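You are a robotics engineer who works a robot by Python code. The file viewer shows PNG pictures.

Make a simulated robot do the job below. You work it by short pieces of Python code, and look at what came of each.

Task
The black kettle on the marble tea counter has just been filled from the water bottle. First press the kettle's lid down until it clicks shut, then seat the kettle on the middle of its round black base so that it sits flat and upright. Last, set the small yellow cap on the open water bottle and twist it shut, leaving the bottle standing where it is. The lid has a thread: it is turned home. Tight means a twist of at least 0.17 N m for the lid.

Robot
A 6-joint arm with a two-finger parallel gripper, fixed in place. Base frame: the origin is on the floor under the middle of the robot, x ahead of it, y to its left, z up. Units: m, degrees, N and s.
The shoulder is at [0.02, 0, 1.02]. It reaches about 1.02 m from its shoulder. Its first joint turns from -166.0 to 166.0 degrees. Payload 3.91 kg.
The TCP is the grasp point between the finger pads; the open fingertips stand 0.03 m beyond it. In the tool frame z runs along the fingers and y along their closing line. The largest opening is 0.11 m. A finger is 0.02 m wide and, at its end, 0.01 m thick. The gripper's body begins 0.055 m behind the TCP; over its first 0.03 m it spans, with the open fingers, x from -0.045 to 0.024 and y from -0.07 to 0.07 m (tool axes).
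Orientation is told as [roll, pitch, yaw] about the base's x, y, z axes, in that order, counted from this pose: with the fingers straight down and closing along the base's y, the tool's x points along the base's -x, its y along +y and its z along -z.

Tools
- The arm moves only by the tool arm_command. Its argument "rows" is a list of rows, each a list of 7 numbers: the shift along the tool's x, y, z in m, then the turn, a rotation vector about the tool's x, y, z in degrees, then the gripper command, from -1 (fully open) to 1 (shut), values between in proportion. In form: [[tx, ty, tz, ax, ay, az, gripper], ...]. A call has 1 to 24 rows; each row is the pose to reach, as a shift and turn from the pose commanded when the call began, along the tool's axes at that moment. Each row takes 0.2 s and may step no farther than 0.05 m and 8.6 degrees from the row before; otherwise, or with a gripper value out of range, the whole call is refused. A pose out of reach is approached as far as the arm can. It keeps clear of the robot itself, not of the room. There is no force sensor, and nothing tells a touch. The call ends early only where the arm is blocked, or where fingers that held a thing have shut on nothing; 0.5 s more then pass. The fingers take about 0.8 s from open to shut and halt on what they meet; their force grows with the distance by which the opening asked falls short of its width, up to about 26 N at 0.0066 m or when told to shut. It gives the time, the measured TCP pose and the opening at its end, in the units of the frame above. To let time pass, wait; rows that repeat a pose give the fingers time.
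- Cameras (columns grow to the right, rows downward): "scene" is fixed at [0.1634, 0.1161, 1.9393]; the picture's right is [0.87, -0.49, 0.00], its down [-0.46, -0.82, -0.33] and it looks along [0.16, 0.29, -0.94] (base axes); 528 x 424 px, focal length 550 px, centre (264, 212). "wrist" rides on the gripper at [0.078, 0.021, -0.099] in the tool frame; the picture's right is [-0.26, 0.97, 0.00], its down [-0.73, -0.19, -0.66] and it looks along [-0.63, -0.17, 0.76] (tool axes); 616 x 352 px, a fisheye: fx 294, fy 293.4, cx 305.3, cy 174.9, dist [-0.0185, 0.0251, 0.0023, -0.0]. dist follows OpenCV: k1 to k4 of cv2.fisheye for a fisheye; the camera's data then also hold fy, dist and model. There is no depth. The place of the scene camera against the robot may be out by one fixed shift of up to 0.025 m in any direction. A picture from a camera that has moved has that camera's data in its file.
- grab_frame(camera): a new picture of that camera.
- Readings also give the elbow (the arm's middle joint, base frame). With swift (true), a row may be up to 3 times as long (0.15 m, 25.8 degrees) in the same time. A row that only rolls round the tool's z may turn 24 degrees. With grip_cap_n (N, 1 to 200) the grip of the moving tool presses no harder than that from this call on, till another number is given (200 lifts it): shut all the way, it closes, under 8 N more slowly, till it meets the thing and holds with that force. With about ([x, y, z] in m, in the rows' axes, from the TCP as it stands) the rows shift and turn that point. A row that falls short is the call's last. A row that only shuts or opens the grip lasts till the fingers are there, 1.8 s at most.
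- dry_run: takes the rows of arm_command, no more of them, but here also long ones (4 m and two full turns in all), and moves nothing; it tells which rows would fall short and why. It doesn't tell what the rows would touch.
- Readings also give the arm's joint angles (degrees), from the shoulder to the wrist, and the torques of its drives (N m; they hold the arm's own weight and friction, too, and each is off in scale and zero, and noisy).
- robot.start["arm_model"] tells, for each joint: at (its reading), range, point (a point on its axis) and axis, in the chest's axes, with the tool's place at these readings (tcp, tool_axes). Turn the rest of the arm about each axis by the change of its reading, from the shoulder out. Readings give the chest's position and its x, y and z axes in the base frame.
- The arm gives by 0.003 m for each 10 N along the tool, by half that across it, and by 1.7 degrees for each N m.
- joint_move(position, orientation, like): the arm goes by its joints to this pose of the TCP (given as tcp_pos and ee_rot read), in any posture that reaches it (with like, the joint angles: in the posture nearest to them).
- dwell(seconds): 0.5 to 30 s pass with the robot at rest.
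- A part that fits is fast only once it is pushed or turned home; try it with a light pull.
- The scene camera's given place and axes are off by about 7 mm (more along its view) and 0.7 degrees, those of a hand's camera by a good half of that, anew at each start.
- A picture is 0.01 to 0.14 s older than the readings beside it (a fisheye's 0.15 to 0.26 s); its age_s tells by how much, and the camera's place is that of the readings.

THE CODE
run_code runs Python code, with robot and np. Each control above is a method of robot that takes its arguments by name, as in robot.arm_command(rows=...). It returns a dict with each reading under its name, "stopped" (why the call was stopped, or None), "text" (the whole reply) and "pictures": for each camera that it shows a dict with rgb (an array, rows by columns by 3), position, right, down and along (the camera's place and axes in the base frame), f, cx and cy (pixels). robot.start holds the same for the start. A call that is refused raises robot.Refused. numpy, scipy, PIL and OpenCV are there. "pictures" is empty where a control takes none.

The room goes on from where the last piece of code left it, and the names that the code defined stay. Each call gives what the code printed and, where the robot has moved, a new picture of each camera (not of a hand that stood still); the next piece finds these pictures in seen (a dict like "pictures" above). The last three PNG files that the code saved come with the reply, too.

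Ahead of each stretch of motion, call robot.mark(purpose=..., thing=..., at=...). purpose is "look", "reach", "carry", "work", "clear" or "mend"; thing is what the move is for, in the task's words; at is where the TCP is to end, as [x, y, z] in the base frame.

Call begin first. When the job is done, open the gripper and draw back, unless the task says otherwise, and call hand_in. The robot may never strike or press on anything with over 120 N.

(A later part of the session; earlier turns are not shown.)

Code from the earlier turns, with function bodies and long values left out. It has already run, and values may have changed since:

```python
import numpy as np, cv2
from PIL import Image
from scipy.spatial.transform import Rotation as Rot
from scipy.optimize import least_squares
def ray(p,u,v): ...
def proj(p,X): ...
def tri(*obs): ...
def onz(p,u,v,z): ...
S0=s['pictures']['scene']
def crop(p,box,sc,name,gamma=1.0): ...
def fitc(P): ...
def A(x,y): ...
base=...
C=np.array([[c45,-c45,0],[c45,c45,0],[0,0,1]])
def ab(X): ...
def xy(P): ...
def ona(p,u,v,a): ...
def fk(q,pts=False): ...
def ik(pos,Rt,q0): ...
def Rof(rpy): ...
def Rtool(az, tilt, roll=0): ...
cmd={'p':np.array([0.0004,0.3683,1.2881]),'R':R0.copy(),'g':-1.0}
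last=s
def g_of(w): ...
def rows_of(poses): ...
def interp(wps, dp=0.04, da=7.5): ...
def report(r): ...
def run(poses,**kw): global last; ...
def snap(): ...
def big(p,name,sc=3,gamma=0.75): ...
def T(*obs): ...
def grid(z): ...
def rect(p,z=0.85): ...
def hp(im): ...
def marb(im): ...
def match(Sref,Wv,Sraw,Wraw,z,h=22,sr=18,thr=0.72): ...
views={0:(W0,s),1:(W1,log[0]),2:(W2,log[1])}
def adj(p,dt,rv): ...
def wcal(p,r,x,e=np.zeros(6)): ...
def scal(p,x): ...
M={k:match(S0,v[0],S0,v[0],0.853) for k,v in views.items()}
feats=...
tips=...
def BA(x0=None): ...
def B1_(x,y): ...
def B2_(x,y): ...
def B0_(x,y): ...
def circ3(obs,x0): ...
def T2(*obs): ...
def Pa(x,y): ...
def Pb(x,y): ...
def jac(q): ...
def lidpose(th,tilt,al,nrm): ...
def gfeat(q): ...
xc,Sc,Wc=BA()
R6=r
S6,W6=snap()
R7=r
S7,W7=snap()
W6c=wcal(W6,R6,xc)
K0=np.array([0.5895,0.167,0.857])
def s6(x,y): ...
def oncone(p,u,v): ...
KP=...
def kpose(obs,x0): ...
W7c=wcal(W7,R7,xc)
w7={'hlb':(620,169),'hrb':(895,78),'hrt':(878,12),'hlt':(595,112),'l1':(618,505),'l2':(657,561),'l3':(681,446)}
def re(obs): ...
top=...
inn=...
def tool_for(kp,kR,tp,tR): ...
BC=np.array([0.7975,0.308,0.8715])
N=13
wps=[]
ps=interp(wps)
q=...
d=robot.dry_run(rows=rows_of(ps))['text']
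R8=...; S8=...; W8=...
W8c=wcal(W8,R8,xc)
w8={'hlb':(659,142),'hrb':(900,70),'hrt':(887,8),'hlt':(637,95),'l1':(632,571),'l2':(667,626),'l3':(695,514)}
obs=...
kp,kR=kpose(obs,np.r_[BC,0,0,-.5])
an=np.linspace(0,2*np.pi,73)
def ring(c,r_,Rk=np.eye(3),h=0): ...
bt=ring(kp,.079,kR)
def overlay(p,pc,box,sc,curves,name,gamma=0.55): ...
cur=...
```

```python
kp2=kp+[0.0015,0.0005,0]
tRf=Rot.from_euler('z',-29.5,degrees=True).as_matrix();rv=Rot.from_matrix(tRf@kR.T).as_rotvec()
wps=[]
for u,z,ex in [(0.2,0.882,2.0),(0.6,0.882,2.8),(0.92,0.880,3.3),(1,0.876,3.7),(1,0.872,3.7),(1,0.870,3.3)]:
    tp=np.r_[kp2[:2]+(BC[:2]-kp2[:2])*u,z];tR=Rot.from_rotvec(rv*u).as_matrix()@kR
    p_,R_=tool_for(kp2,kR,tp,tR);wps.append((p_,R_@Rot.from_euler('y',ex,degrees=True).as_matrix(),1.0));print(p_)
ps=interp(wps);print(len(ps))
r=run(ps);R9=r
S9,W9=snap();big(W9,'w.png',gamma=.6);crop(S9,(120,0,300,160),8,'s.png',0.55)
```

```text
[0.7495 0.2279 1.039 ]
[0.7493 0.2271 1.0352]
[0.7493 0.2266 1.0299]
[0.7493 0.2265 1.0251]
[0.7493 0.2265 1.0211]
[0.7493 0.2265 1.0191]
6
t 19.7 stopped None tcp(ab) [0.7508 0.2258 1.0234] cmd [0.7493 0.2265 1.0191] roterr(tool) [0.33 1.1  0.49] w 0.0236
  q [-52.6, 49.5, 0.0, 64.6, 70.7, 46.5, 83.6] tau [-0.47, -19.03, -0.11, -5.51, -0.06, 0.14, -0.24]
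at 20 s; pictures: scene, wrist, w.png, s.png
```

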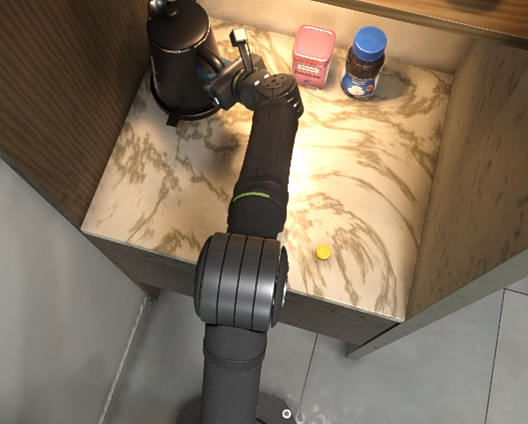

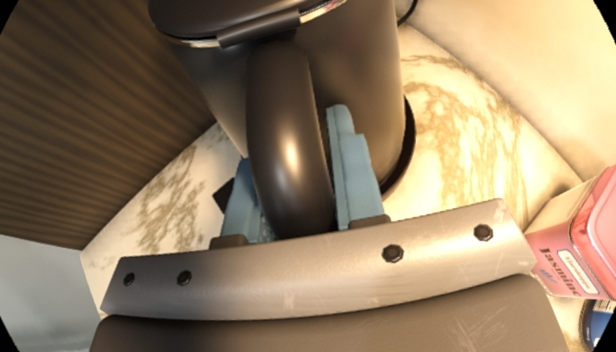

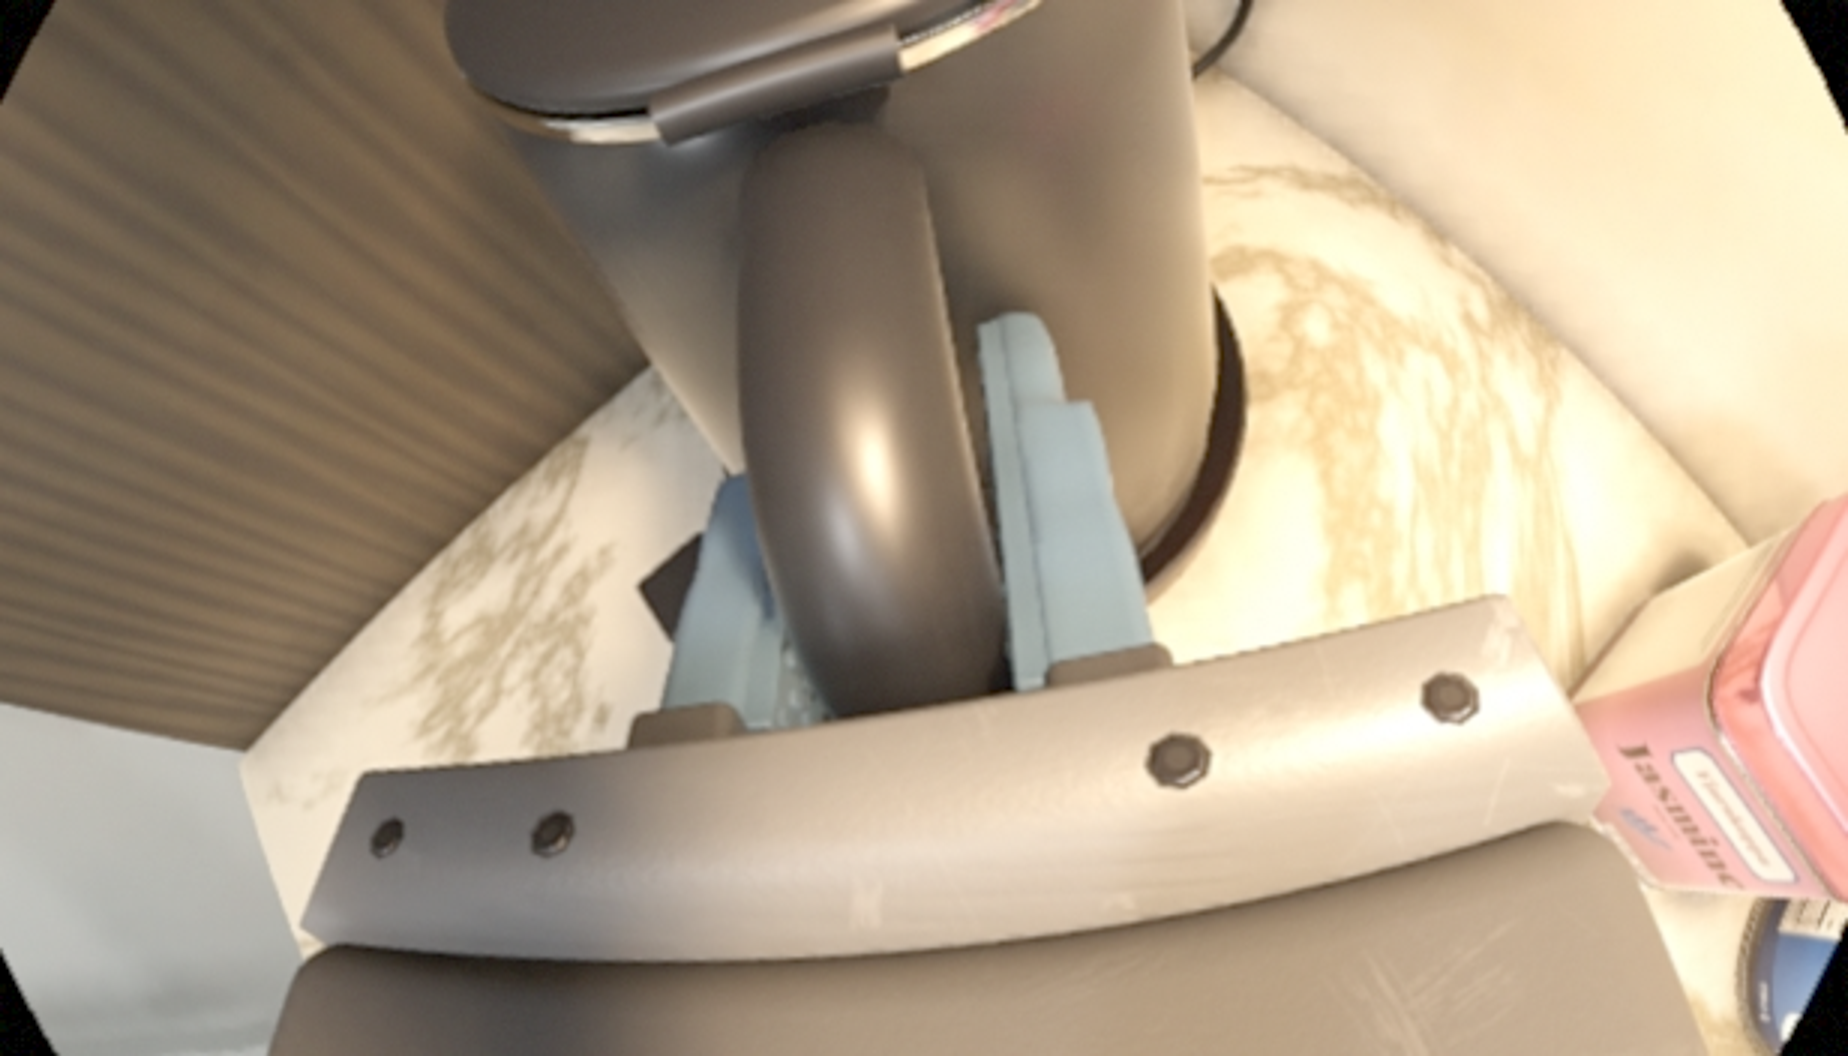

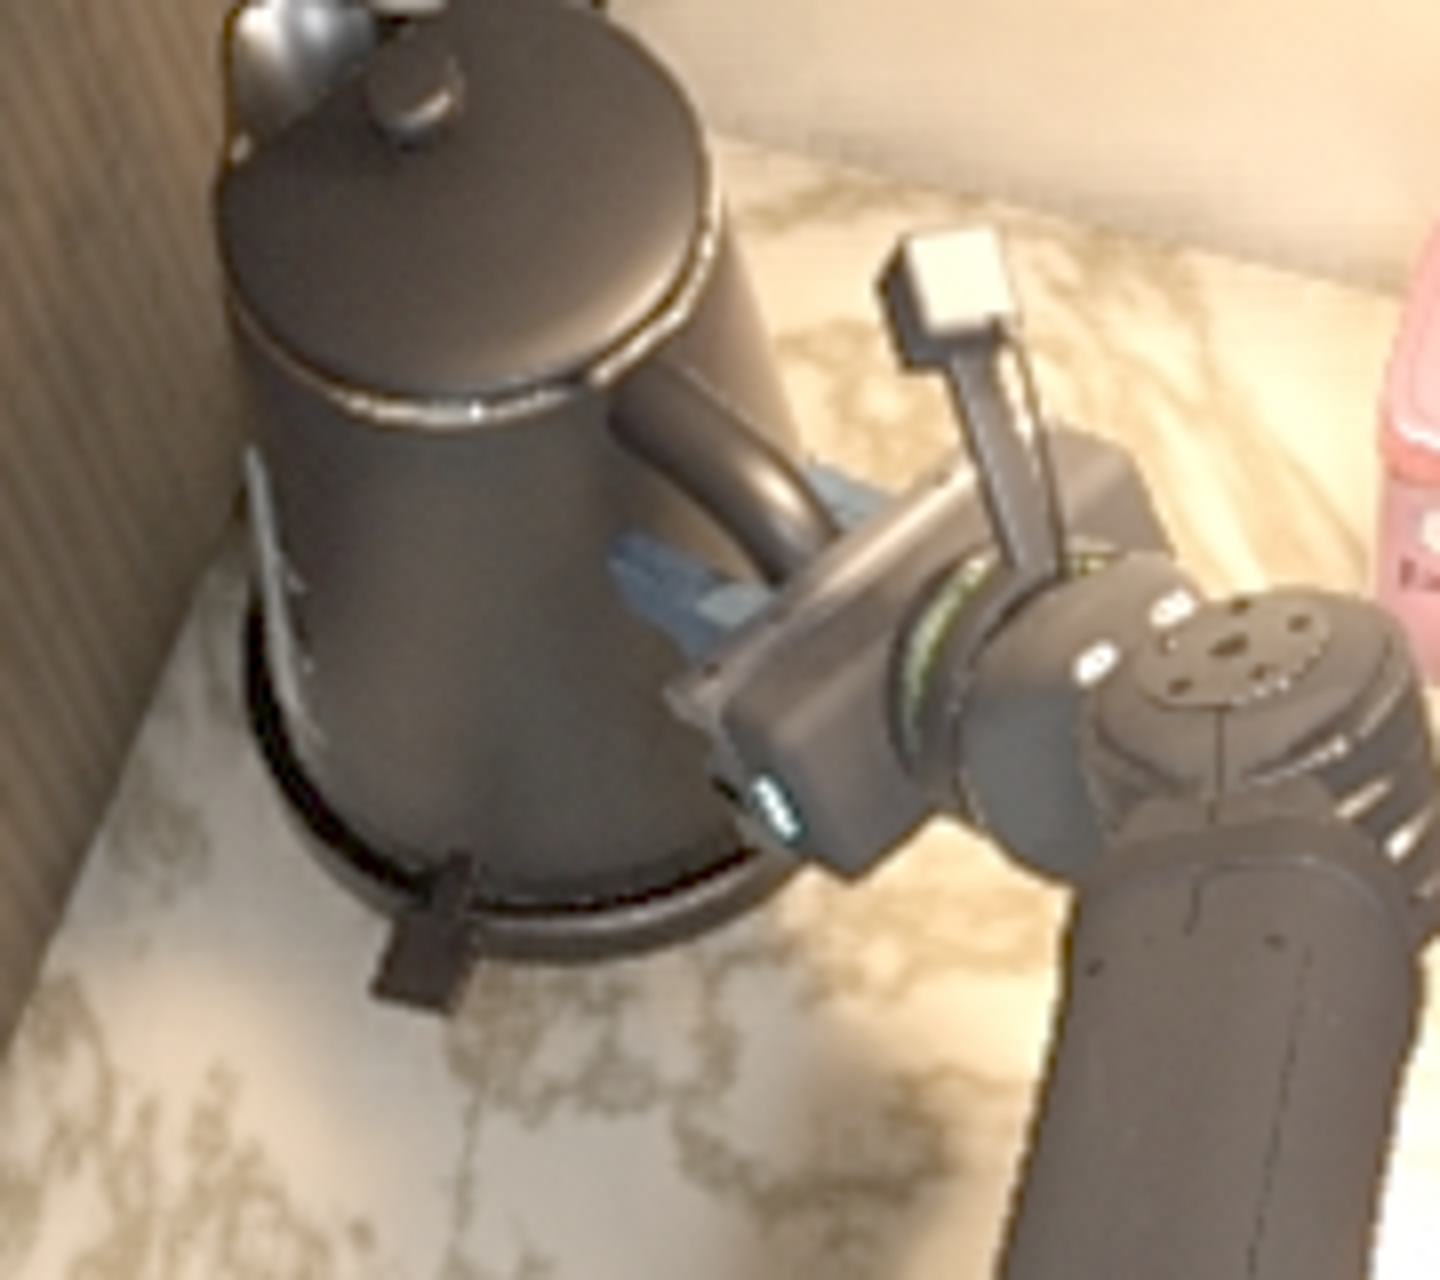

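```python
W9c=wcal(W9,R9,xc)
w9={'hlb':(668,147),'hrb':(903,77),'hrt':(893,22),'hlt':(648,102),'l1':(638,586),'l3':(699,531)}
obs=[(n,W9c,np.array(v)/3) for n,v in w9.items()]+[(n,Sc,np.array([120+x/8,y/8])) for n,(x,y) in {'knob':(414,88),'g':(253,450),'tick':(318,742),'l1':(370,993),'l2':(450,1015)}.items()]
kp,kR=kpose(obs,np.r_[BC,0,0,-.5]);print(kp,Rot.from_matrix(kR).as_euler('xyz',degrees=True))
cur=[(ring(np.array([.797,.3087,.88]),.0888),(0,255,0)),(ring(BC+[0,0,.002],.079,h=0.004),(255,0,0)),(ring(BC+[0,0,.002],.0595,h=.193),(255,0,255))]
overlay(S9,Sc,(135,0,255,135),10,cur,'a.png');overlay(W9,W9c,(130,0,450,240),5,cur,'c.png')
cur=[(ring(K0,.079,h=0.004),(255,0,0)),(ring(K0,.0595,h=.193),(255,0,255))]
overlay(S6,Sc,(165,100,285,235),10,cur,'b.png')
```

```text
res [-0.6  0.3  0.4 -1.3 -0.1  0.4  0.5  0.5 -0.5 -0.1  0.9  0.2  0.4  1.1 -0.6 -1.   0.3 -1.3 -0.9  1.1 -0.4  1.3]
[0.7978 0.3085 0.8725] [  0.488   -0.122  -29.9411]
at 20 s; pictures: a.png, c.png, b.png
```

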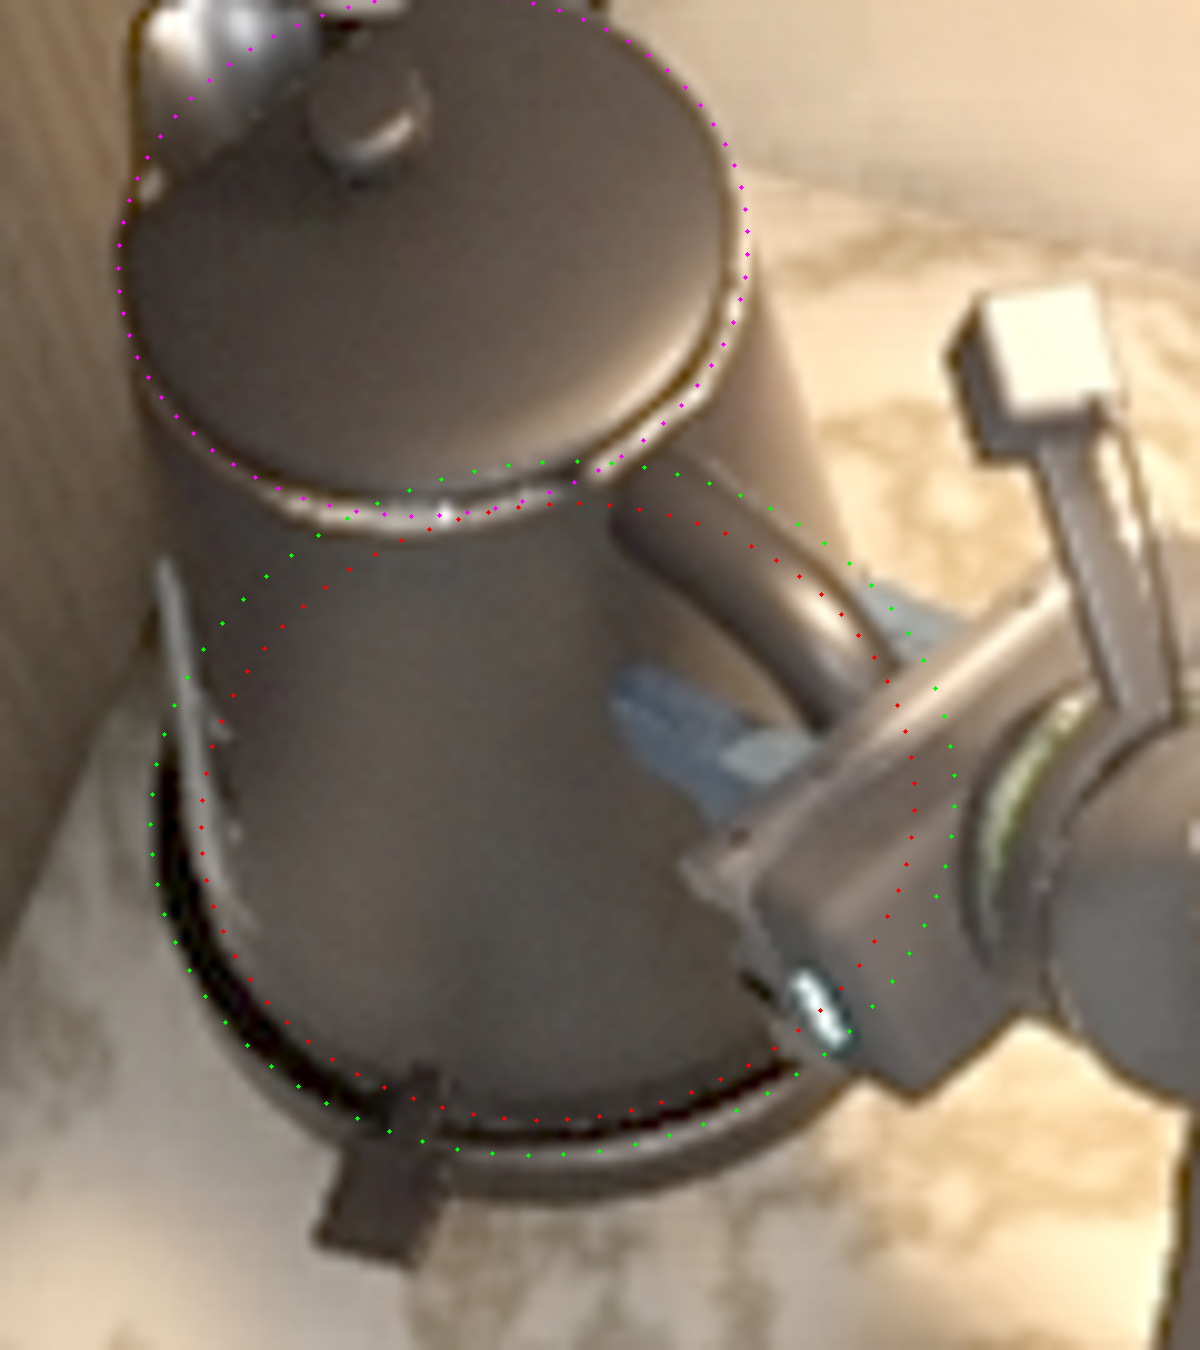

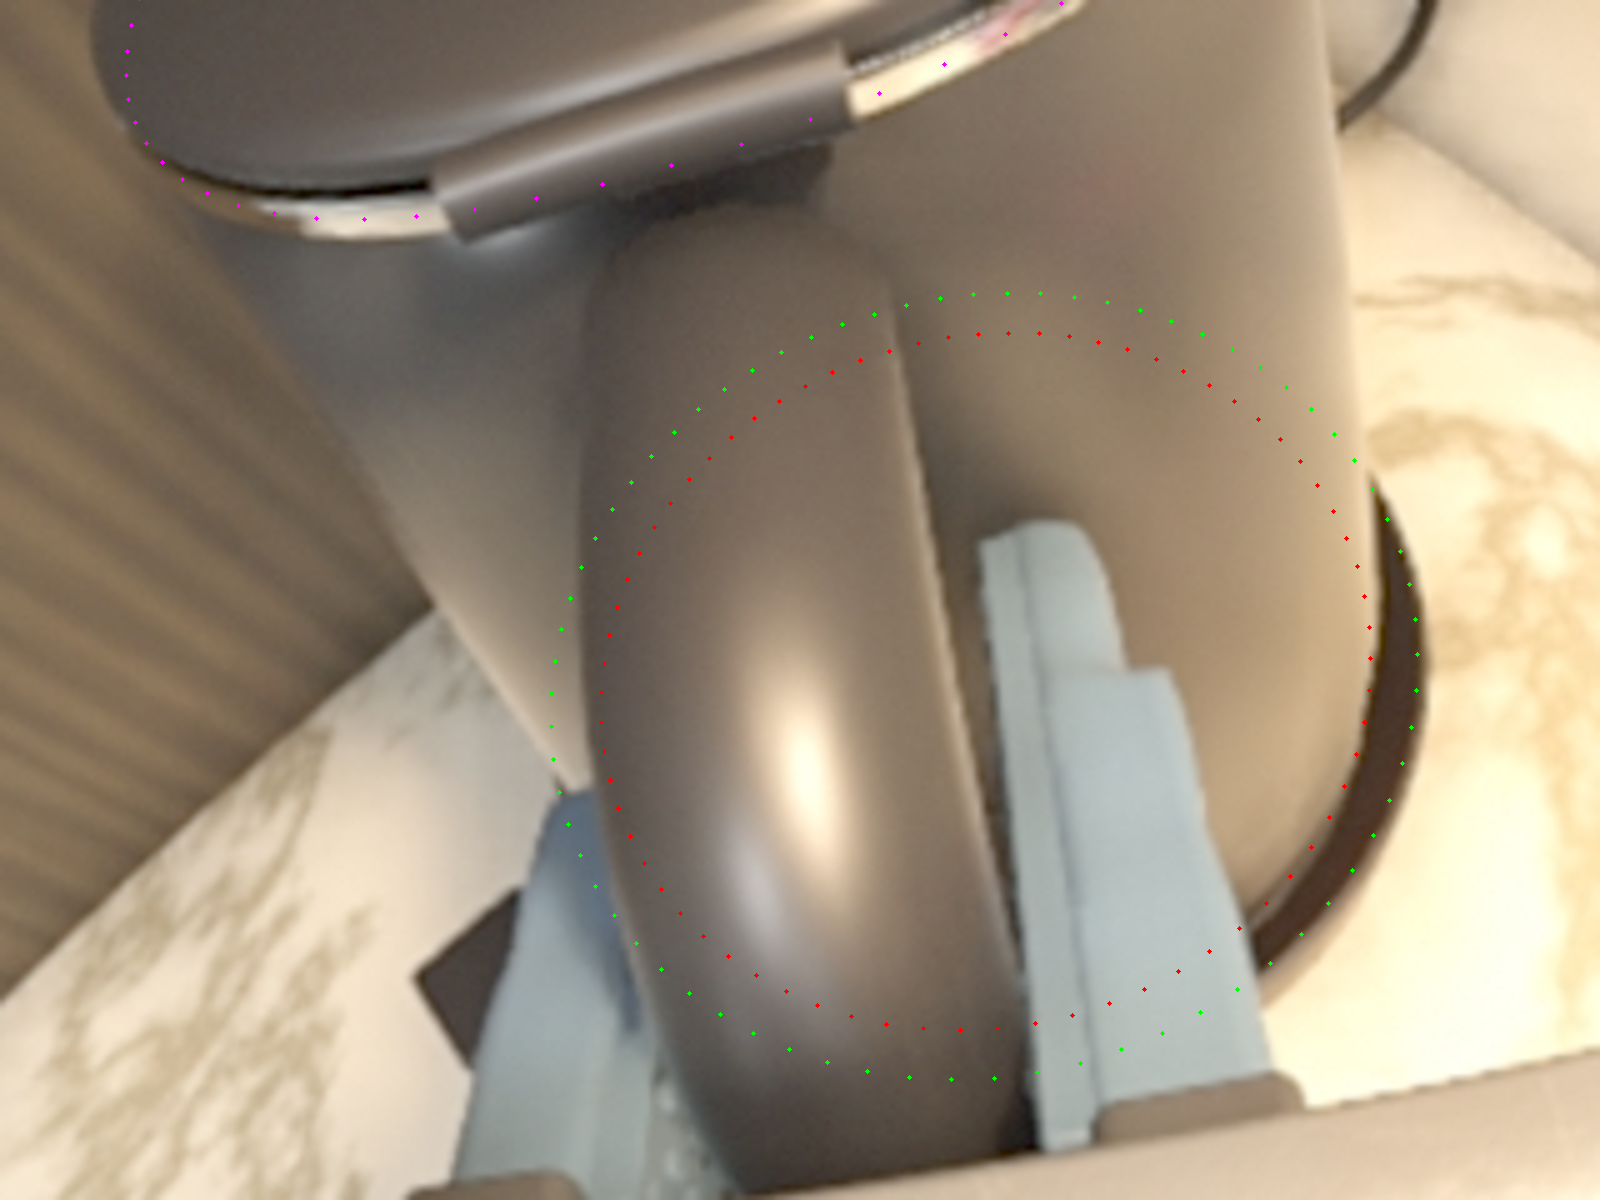

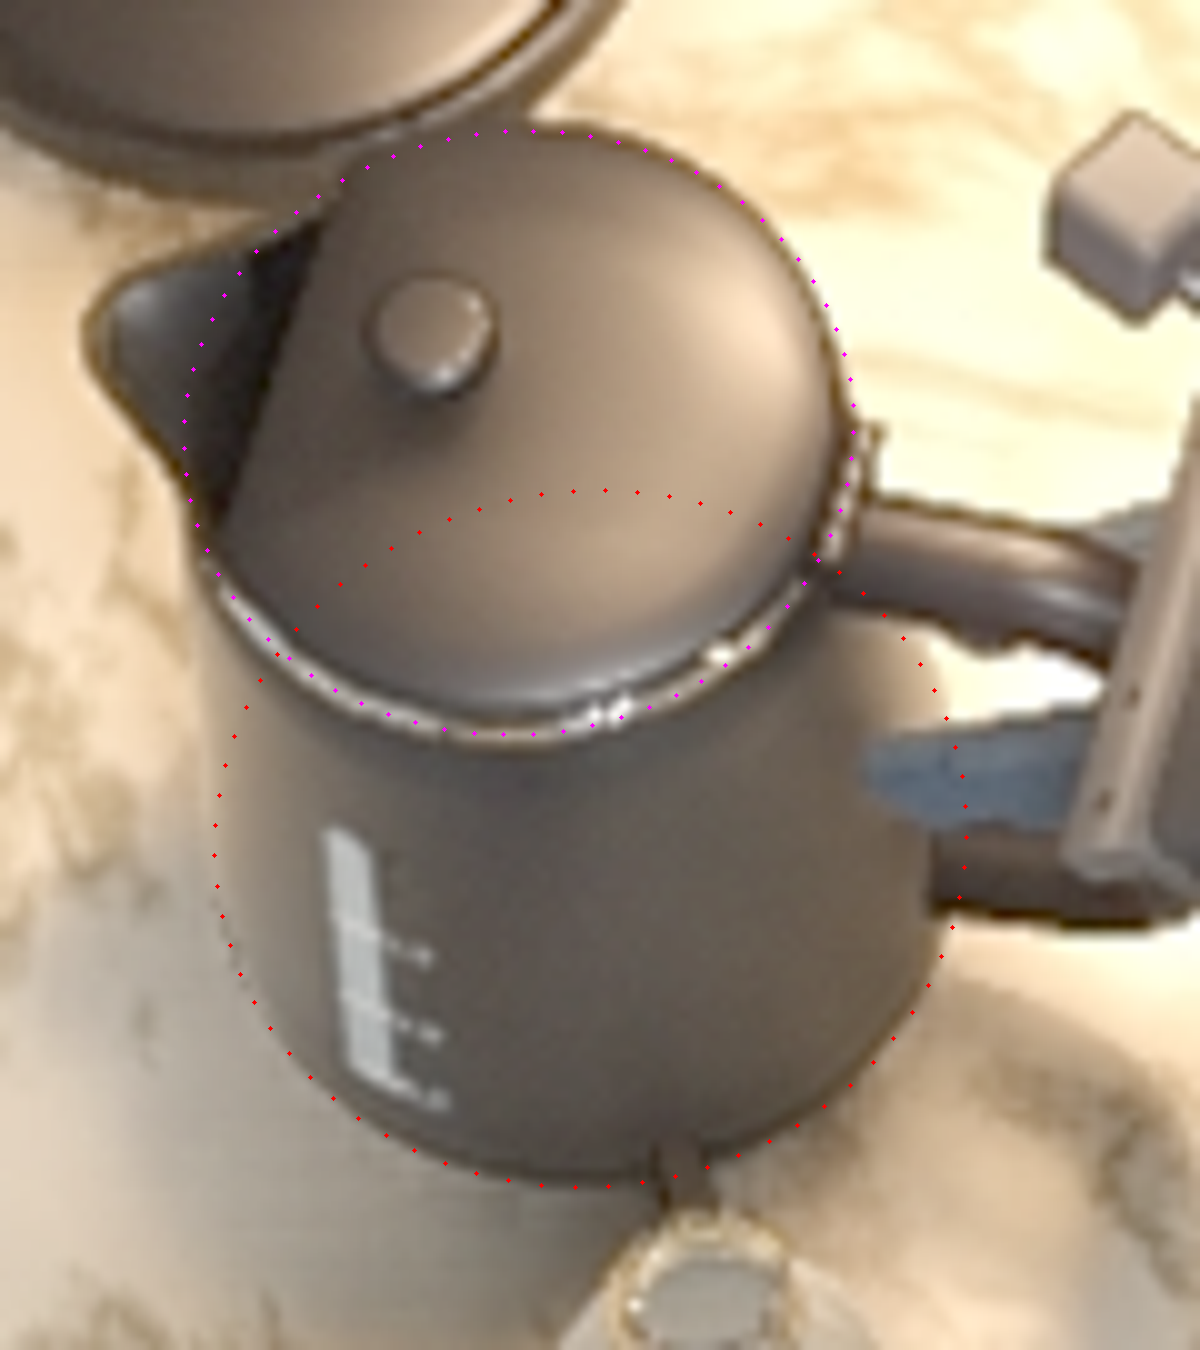

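```python
from scipy.interpolate import PchipInterpolator
def clear(ps,q):
    worst={}
    for p,R_,g in ps:
        q,e=ik(p,R_,q);_,_,Pj=fk(q,True)
        sp=[(ab(Pj[4]+(Pj[5]-Pj[4])*t),0.05) for t in np.linspace(-.4,1,10)]+[(ab(Pj[5]),0.068)]
        sp+=[(ab(p+R_@np.array(v)),r_) for v,r_ in [((0,0,-.13),.045),((-.01,.045,-.075),.045),((-.01,-.045,-.075),.045),((.08,.021,-.105),.025),((0,.03,.02),.015),((0,-.03,.02),.015),((0,.035,-.02),.018),((0,-.035,-.02),.018)]]
        for X,r_ in sp:
            def cyl(a,b,rr,top): return np.hypot(max(np.hypot(X[0]-a,X[1]-b)-rr,0),max(X[2]-top,0))-r_
            d={'bottle':cyl(.44,.086,.032,1.073),'kettle':cyl(.798,.308,.07,1.09),'tin':cyl(.92,.06,.055,1.01),'wallR':X[1]+.256-r_,'shelf':np.hypot(max(.70-X[0],0),max(1.33-X[2],0))-r_,'counter':X[2]-.857-r_}
            for k,v in d.items(): worst[k]=min(worst.get(k,9),round(float(v),3))
    print('clearance',worst,'end q',q.round(0));return worst
P=ab(cmd['p']);zt=ab(cmd['R'][:,2]);print(zt,np.degrees(np.arctan2(zt[1],zt[0])),np.degrees(np.arccos(-zt[2])))
go=g_of(0.055)
robot.mark(purpose='clear',thing="kettle",at=list(map(float,xy(P-0.09*zt))))
p1=P+[0,0,0.003]
ps=[(xy(p1),cmd['R'],1.0),(xy(p1),cmd['R'],go)]+[(xy(p1-d*zt),cmd['R'],go) for d in (0.008,0.03,0.06,0.09)]
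clear(ps,last['joint angles'])
r=run(ps);R10=r
S10,W10=snap()
P=ab(cmd['p']);N=20
f=PchipInterpolator([0,.3,.65,1],[P,[0.635,0.07,1.065],[0.54,-0.05,1.015],[0.4993,-0.0697,0.935]])
wps=[]
for i in range(1,N+1):
    t=i/N
    Rr=C@Rot.from_rotvec(np.array([np.sin(np.radians(61)),-np.cos(np.radians(61)),0])*np.radians(58.9*max(0,1-t/0.8))).as_matrix()@C.T@Rtool(61+(195-61)*t,0)
    wps.append((f(t),Rr,go))
ps=interp(wps,da=8.5);print(len(ps));w=clear(ps,last['joint angles']);print(robot.dry_run(rows=rows_of(ps))['text'])
crop(S10,(120,0,300,160),8,'s.png',0.55)
```

```text
[ 0.4353  0.7374 -0.5164] 59.445993787567616 58.90906557482925
clearance {'bottle': 0.08, 'kettle': -0.002, 'tin': 0.094, 'wallR': 0.197, 'shelf': 0.106, 'counter': 0.139} end q [-47.  41.   0.  72.  68.  51.  83.]
t 21.8 stopped None tcp(ab) [0.7112 0.1608 1.0677] cmd [0.7101 0.1601 1.0686] roterr(tool) [0.02 0.01 0.06] w 0.0546
  q [-47.2, 40.8, 0.0, 72.1, 67.8, 51.0, 83.1] tau [-0.36, -18.92, -0.15, -7.46, 0.82, -0.09, -0.12]
20
clearance {'bottle': 0.047, 'kettle': 0.088, 'tin': 0.141, 'wallR': 0.099, 'shelf': 0.091, 'counter': 0.043} end q [-38.  30.   0.  96.   0.  54. -22.]
every row is in reach
at 22 s; pictures: scene, wrist, s.png
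```

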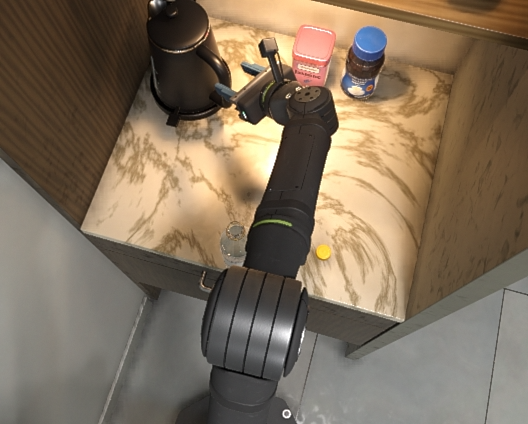

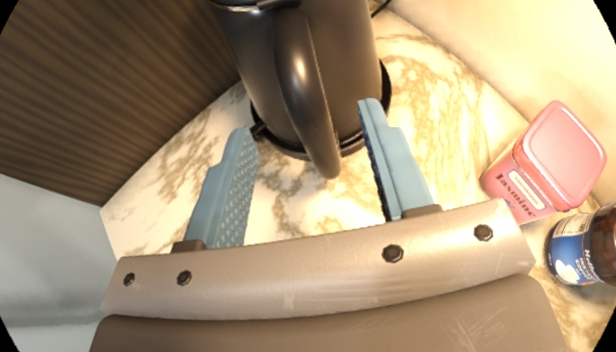

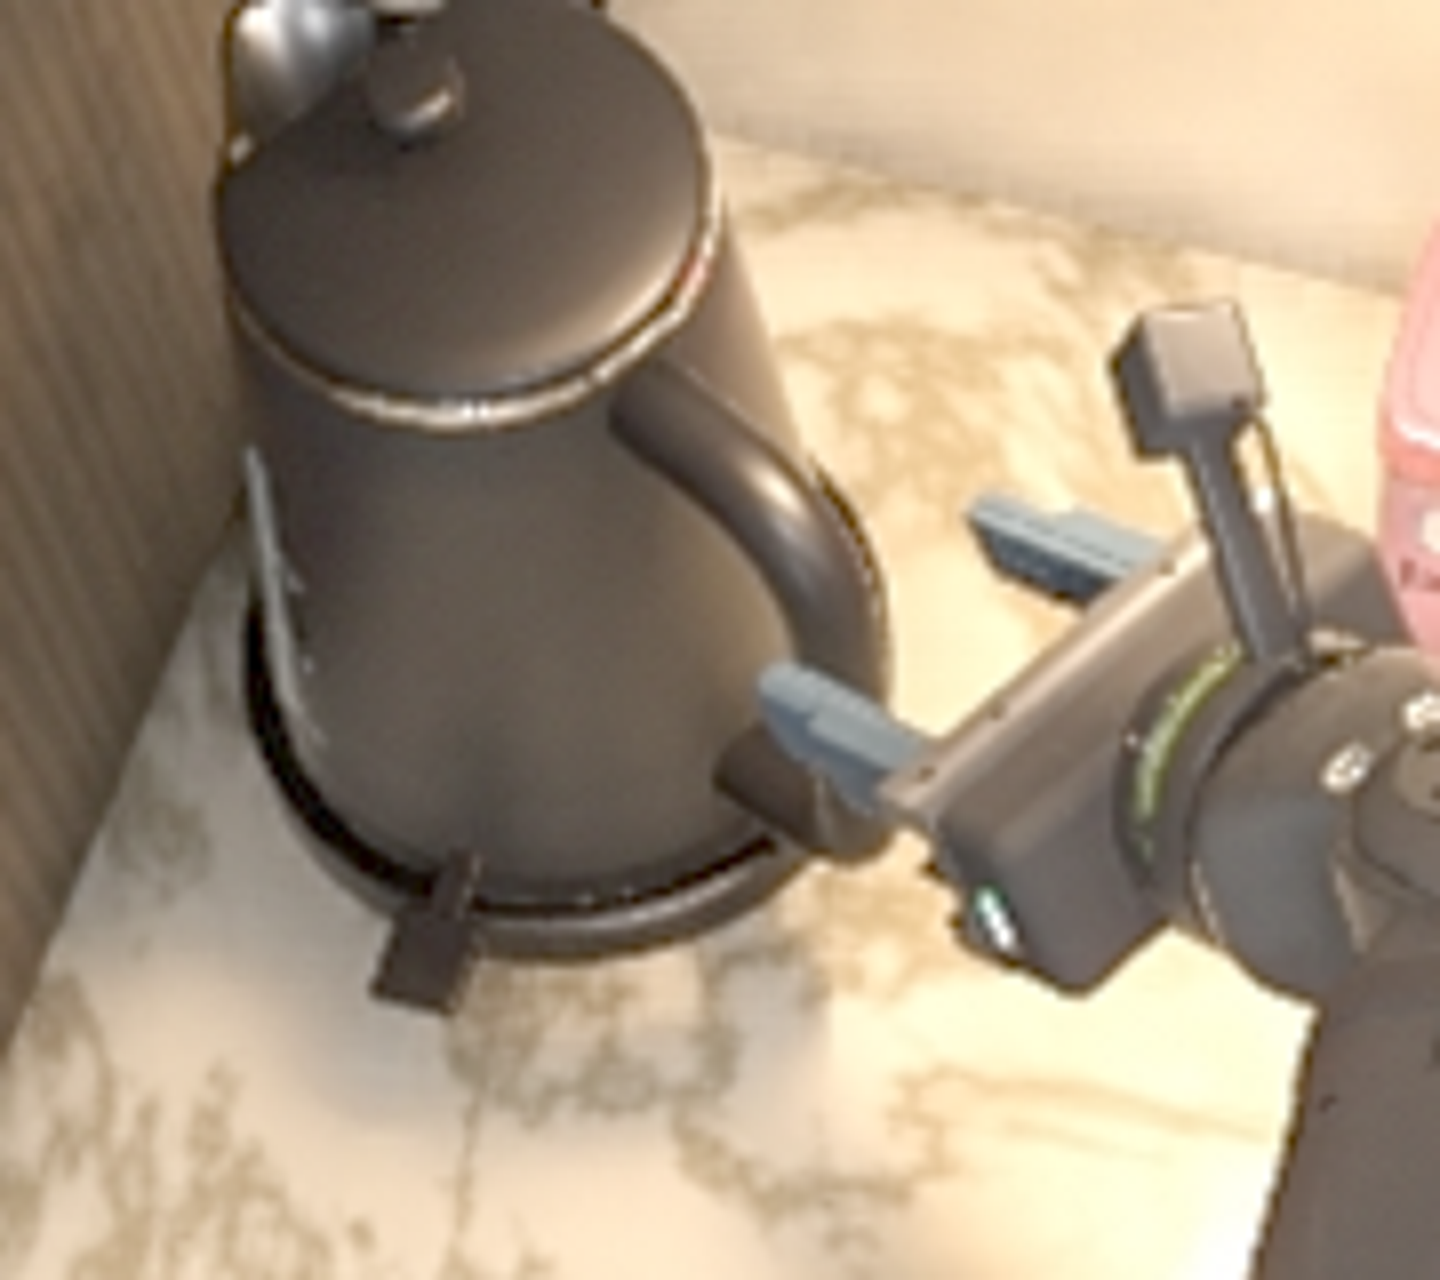

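```python
robot.mark(purpose='reach',thing="yellow cap",at=list(map(float,xy((0.4993,-0.0697,0.891)))))
r=run(ps);R11=r
S11,W11=snap();big(W11,'w.png',gamma=1.2);crop(W11,(260,55,350,135),14,'a.png',1.5)
```

```text
t 26.1 stopped None tcp(ab) [ 0.5001 -0.0697  0.9343] cmd [ 0.4993 -0.0697  0.935 ] roterr(tool) [-0.  -0.2 -0.3] w 0.0546
  q [-38.4, 29.9, 0.0, 96.3, 0.1, 53.7, -21.9] tau [-0.32, -14.44, -0.44, -5.88, -0.26, -0.13, 0.05]
at 26 s; pictures: scene, wrist, w.png, a.png
```

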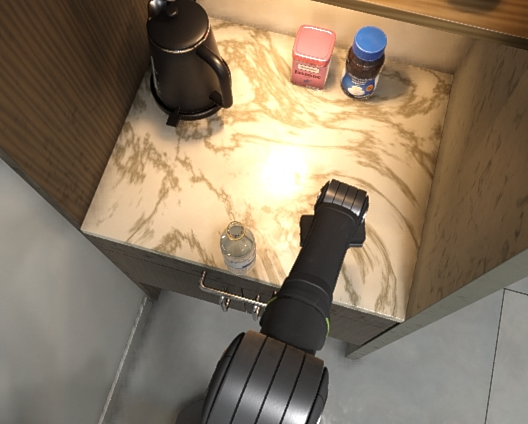

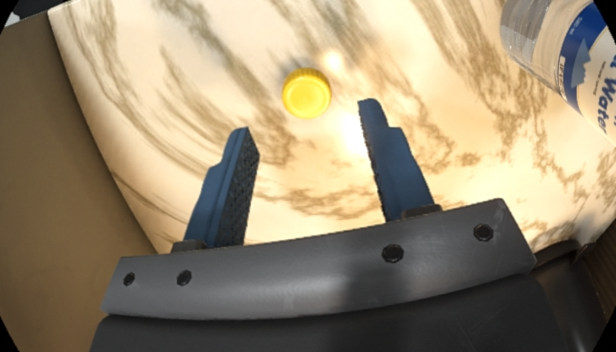

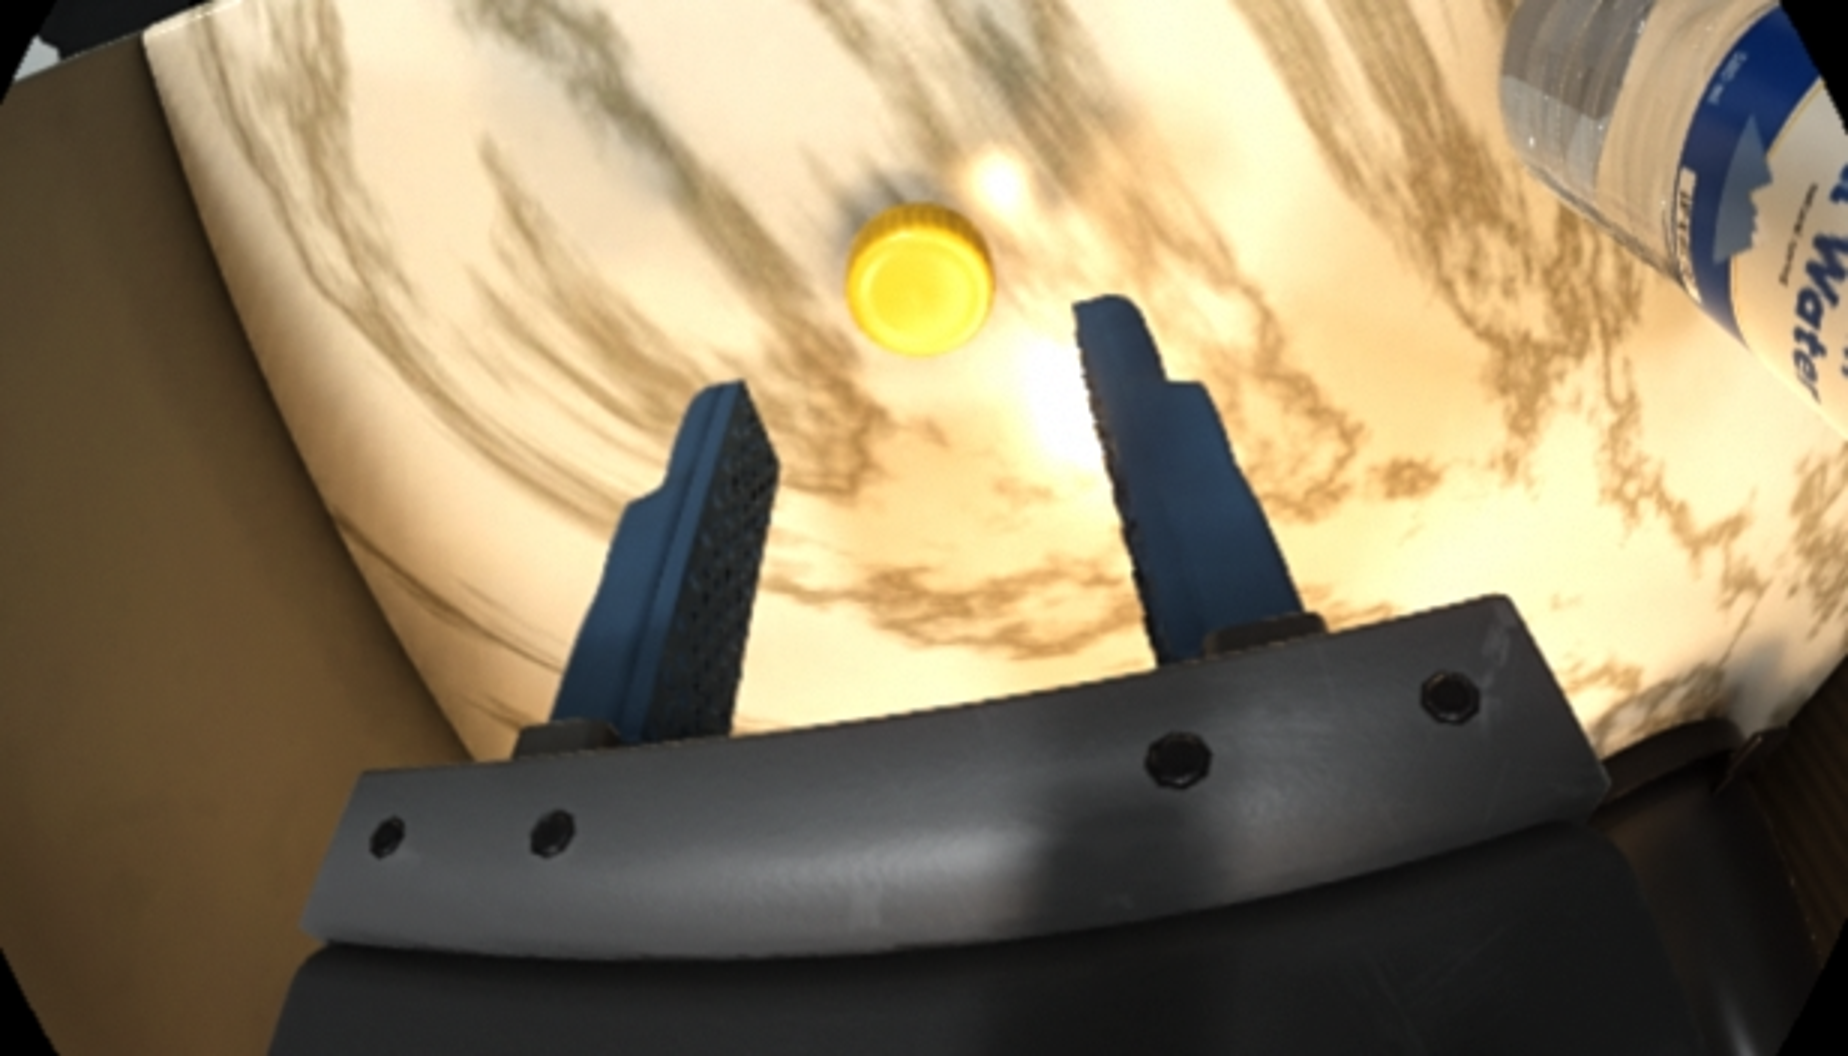

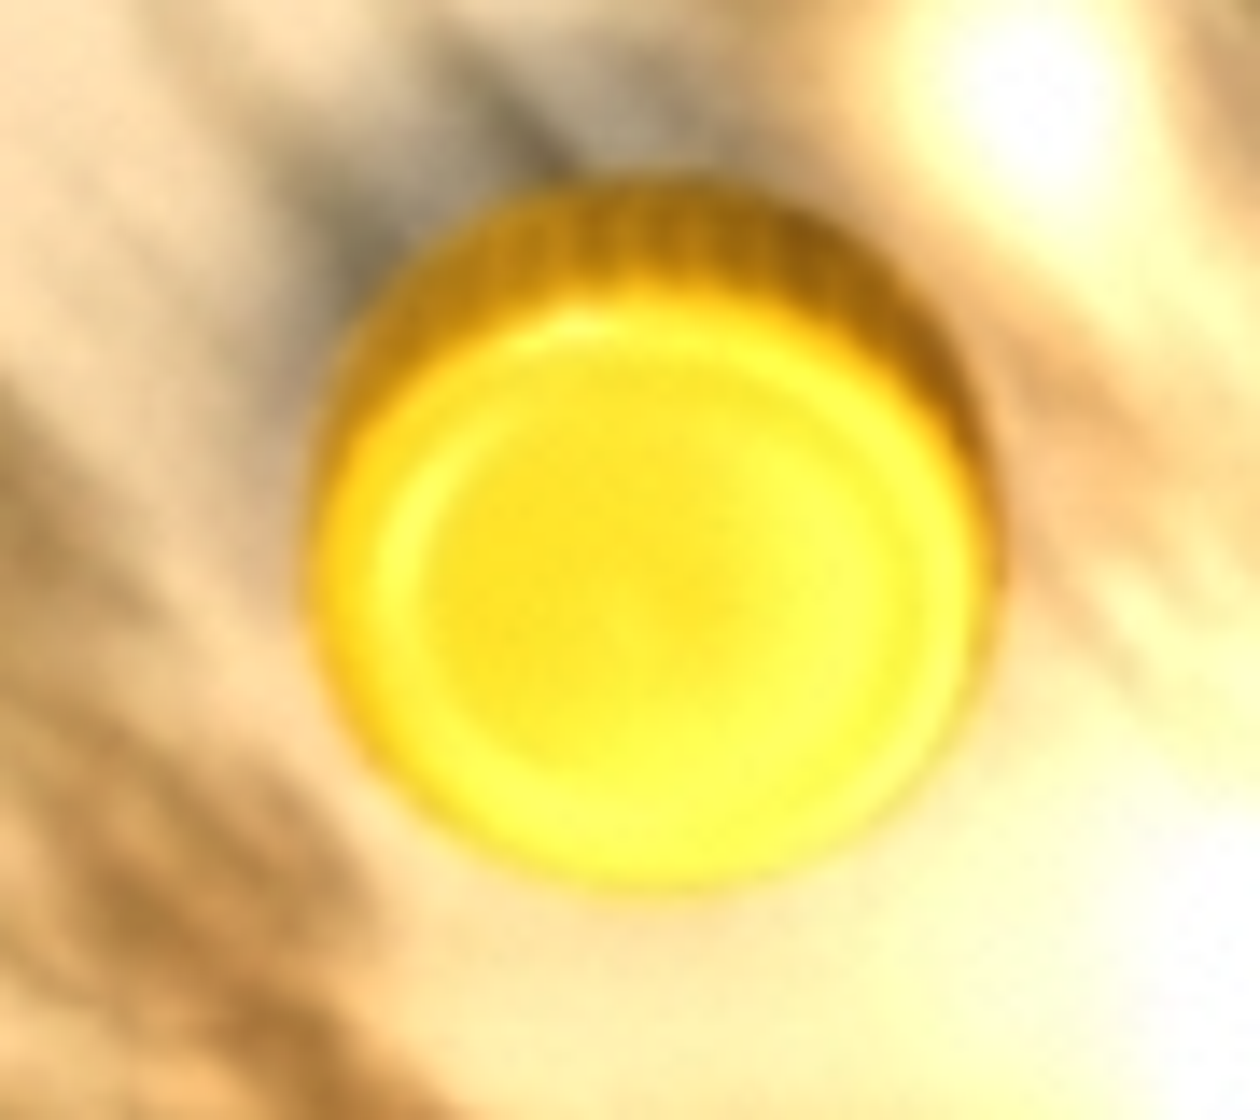

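```python
views[7]=(W7,R7);views[10]=(W10,R10);views[11]=(W11,R11);views[6]=(W6,R6)
for k in (6,7,10,11):
    M[k]=match(Sc,wcal(*views[k],xc),None,None,xc[12],sr=8)
print({k:len(m) for k,m in M.items()})
feats['cap'][11]=(260+652/14,55+535/14)
feats['ring'][5]=(55+588/16,105+592/16)
feats['ring'][7]=(192/3,604/3)
tips+=[(11,(743/3,380/3),(1,-.0273)),(11,(780/3,463/3),(-1,-.0273)),(11,(1072/3,305/3),(1,.0273))]
xc,Sc,Wc=BA()
print(xc[15:15+6*len(views)].reshape(-1,6),list(views))
def c11(x,y): return (260+x/14,55+y/14)
near=[(325,400),(400,275),(520,195),(660,168),(800,205),(910,290),(985,420)];far=[(305,640),(370,780),(490,865),(650,900),(810,868),(930,770),(995,630)]
print('bottom',fitc([ab(onz(Wc[11],*c11(*q),xc[12])) for q in near]))
for h in (0.009,0.011,0.013,0.015):
    print(h,fitc([ab(onz(Wc[11],*c11(*q),xc[12])) for q in near]+[ab(onz(Wc[11],*c11(*q),xc[12]+h)) for q in far]))
crop(W7,(25,165,105,240),16,'b.png',0.9)
```

```text
{0: 38, 1: 35, 2: 22, 3: 32, 5: 34, 6: 28, 7: 29, 10: 29, 11: 9}
m0 0.3; m1 0.64; m2 0.73; m3 0.45; m5 0.4; m7 1.06; m10 0.22; m11 1.35; m6 0.38; cap 0.54; ring 0.88; knob 1.16; lev1 0.4; gauge 0.5; tips 0.75; stips 0.94; prior 0.59; e 2.52; 
scene [-0.0055 -0.0063 -0.0072] [-0.0631 -0.0766  0.2627] 
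wrist [-0.0039 -0.0001  0.0029] [ 0.2452  0.1979 -0.1596] sd [0.0005 0.0004 0.0009] 
z [0.857  0.0091 0.0296] [0.001  0.0003 0.0008]
cap [ 0.4998 -0.0708  0.8629] [0.0009 0.0008 0.002 ]
ring [0.4398 0.0851 1.0552] [0.0007 0.0006 0.001 ]
knob [0.5903 0.0939 1.1338] [0.0007 0.0007 0.0012]
lev1 [0.4754 0.1127 0.8784] [0.0011 0.0009 0.0033]
gauge [0.524  0.1833 1.0026] [0.0007 0.0008 0.0017]
[[ 0.0002  0.     -0.0006 -0.0006  0.001   0.0014]
 [-0.0004 -0.0005  0.0002  0.0011  0.0008  0.0011]
 [ 0.0003 -0.0003 -0.0002 -0.0015 -0.0006  0.0031]
 [ 0.0002  0.0002 -0.0005  0.     -0.0004  0.0004]
 [ 0.      0.0009  0.0037  0.0014  0.0004  0.0011]
 [-0.0002 -0.0003  0.0002 -0.0006 -0.0022 -0.0009]
 [ 0.      0.0006 -0.0006  0.0013 -0.0008 -0.0009]
 [-0.0008 -0.0005  0.0035  0.001   0.0017 -0.0329]
 [ 0.0006  0.0002 -0.0009 -0.      0.001  -0.001 ]] [0, 1, 2, 3, 5, 7, 10, 11, 6]
bottom (array([ 0.4998, -0.0709]), np.float64(0.0155), np.float64(0.0001))
0.009 (array([ 0.5007, -0.071 ]), np.float64(0.0161), np.float64(0.0003))
0.011 (array([ 0.5001, -0.071 ]), np.float64(0.0157), np.float64(0.0002))
0.013 (array([ 0.4995, -0.071 ]), np.float64(0.0153), np.float64(0.0002))
0.015 (array([ 0.4989, -0.0709]), np.float64(0.0149), np.float64(0.0002))
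at 26 s; pictures: b.png
```

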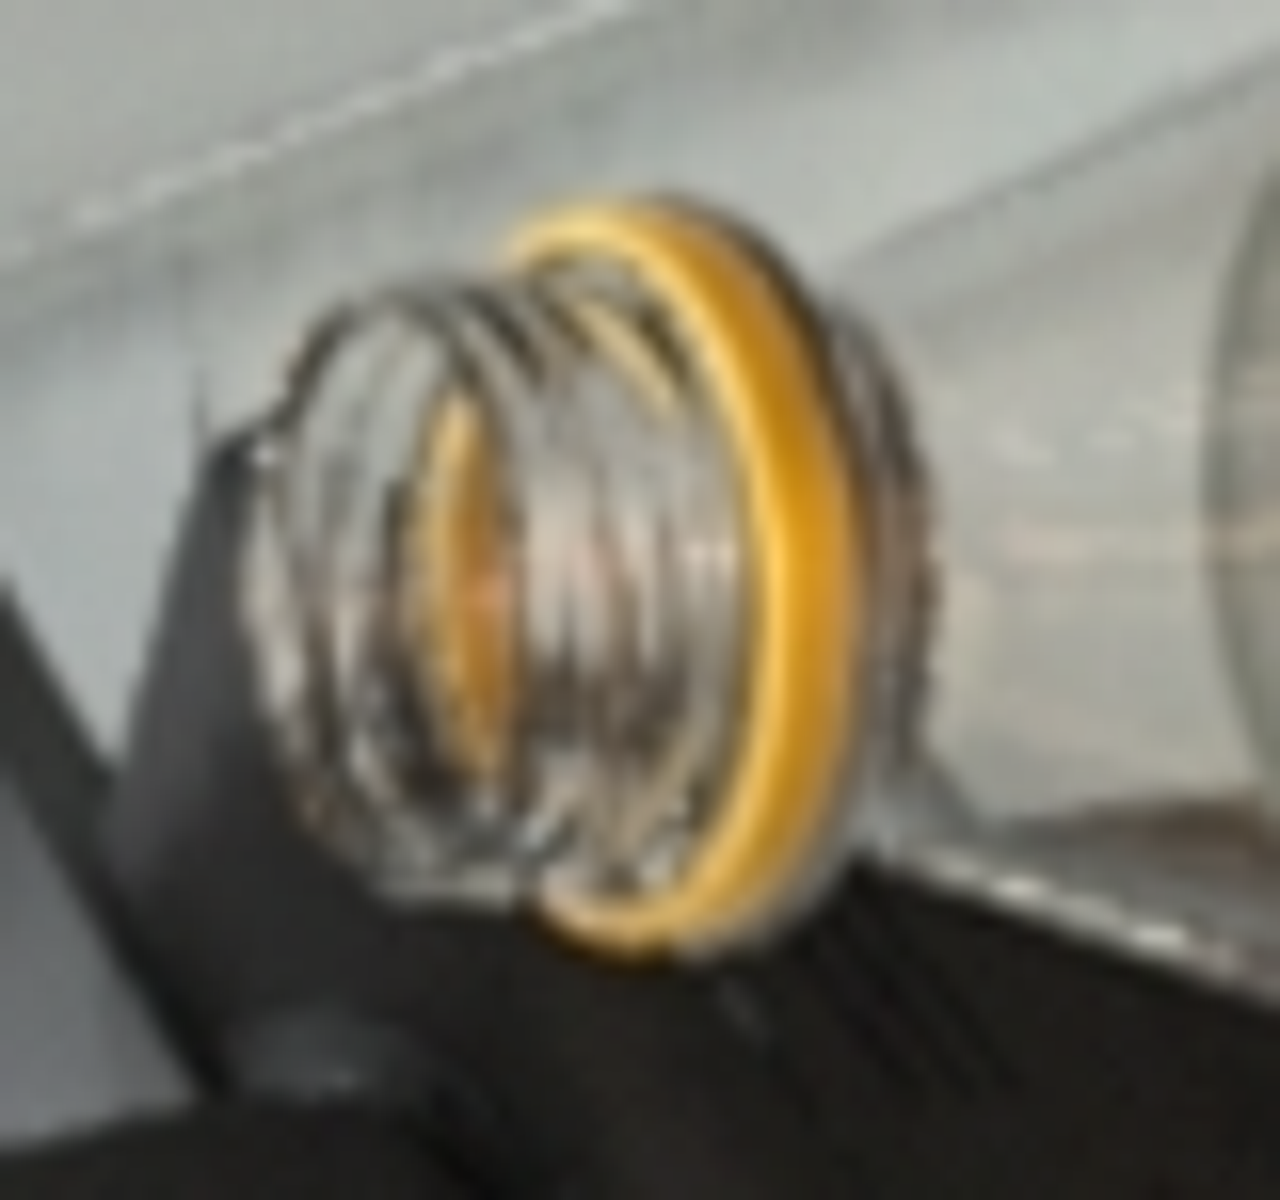

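```python
S11b,W11b=snap()
print(np.abs(W11b['rgb'].astype(int)-W11['rgb']).mean(),W11b['position'],W11['position'],W11b['right'],W11['right'],W11['age_s'])
Image.fromarray(np.clip(128+2*(W11b['rgb'].astype(int)-W11['rgb']),0,255).astype(np.uint8)).resize((1232,704)).save('b.png')
crop(W11b,(260,55,350,135),14,'a.png',1.5)
a_=rect(Sc,xc[12]);b_=rect(wcal(W11b,R11,xc),xc[12])
Image.fromarray(np.hstack([a_[350:,330:],b_[350:,330:]])).resize((1600,540)).save('c.png')
```

```text
5.920812733667847 [0.3456 0.2457 1.032 ] [0.3456 0.2457 1.032 ] [-0.7111  0.703   0.0017] [-0.7111  0.703   0.0017] 0.211
at 26 s; pictures: b.png, a.png, c.png
```

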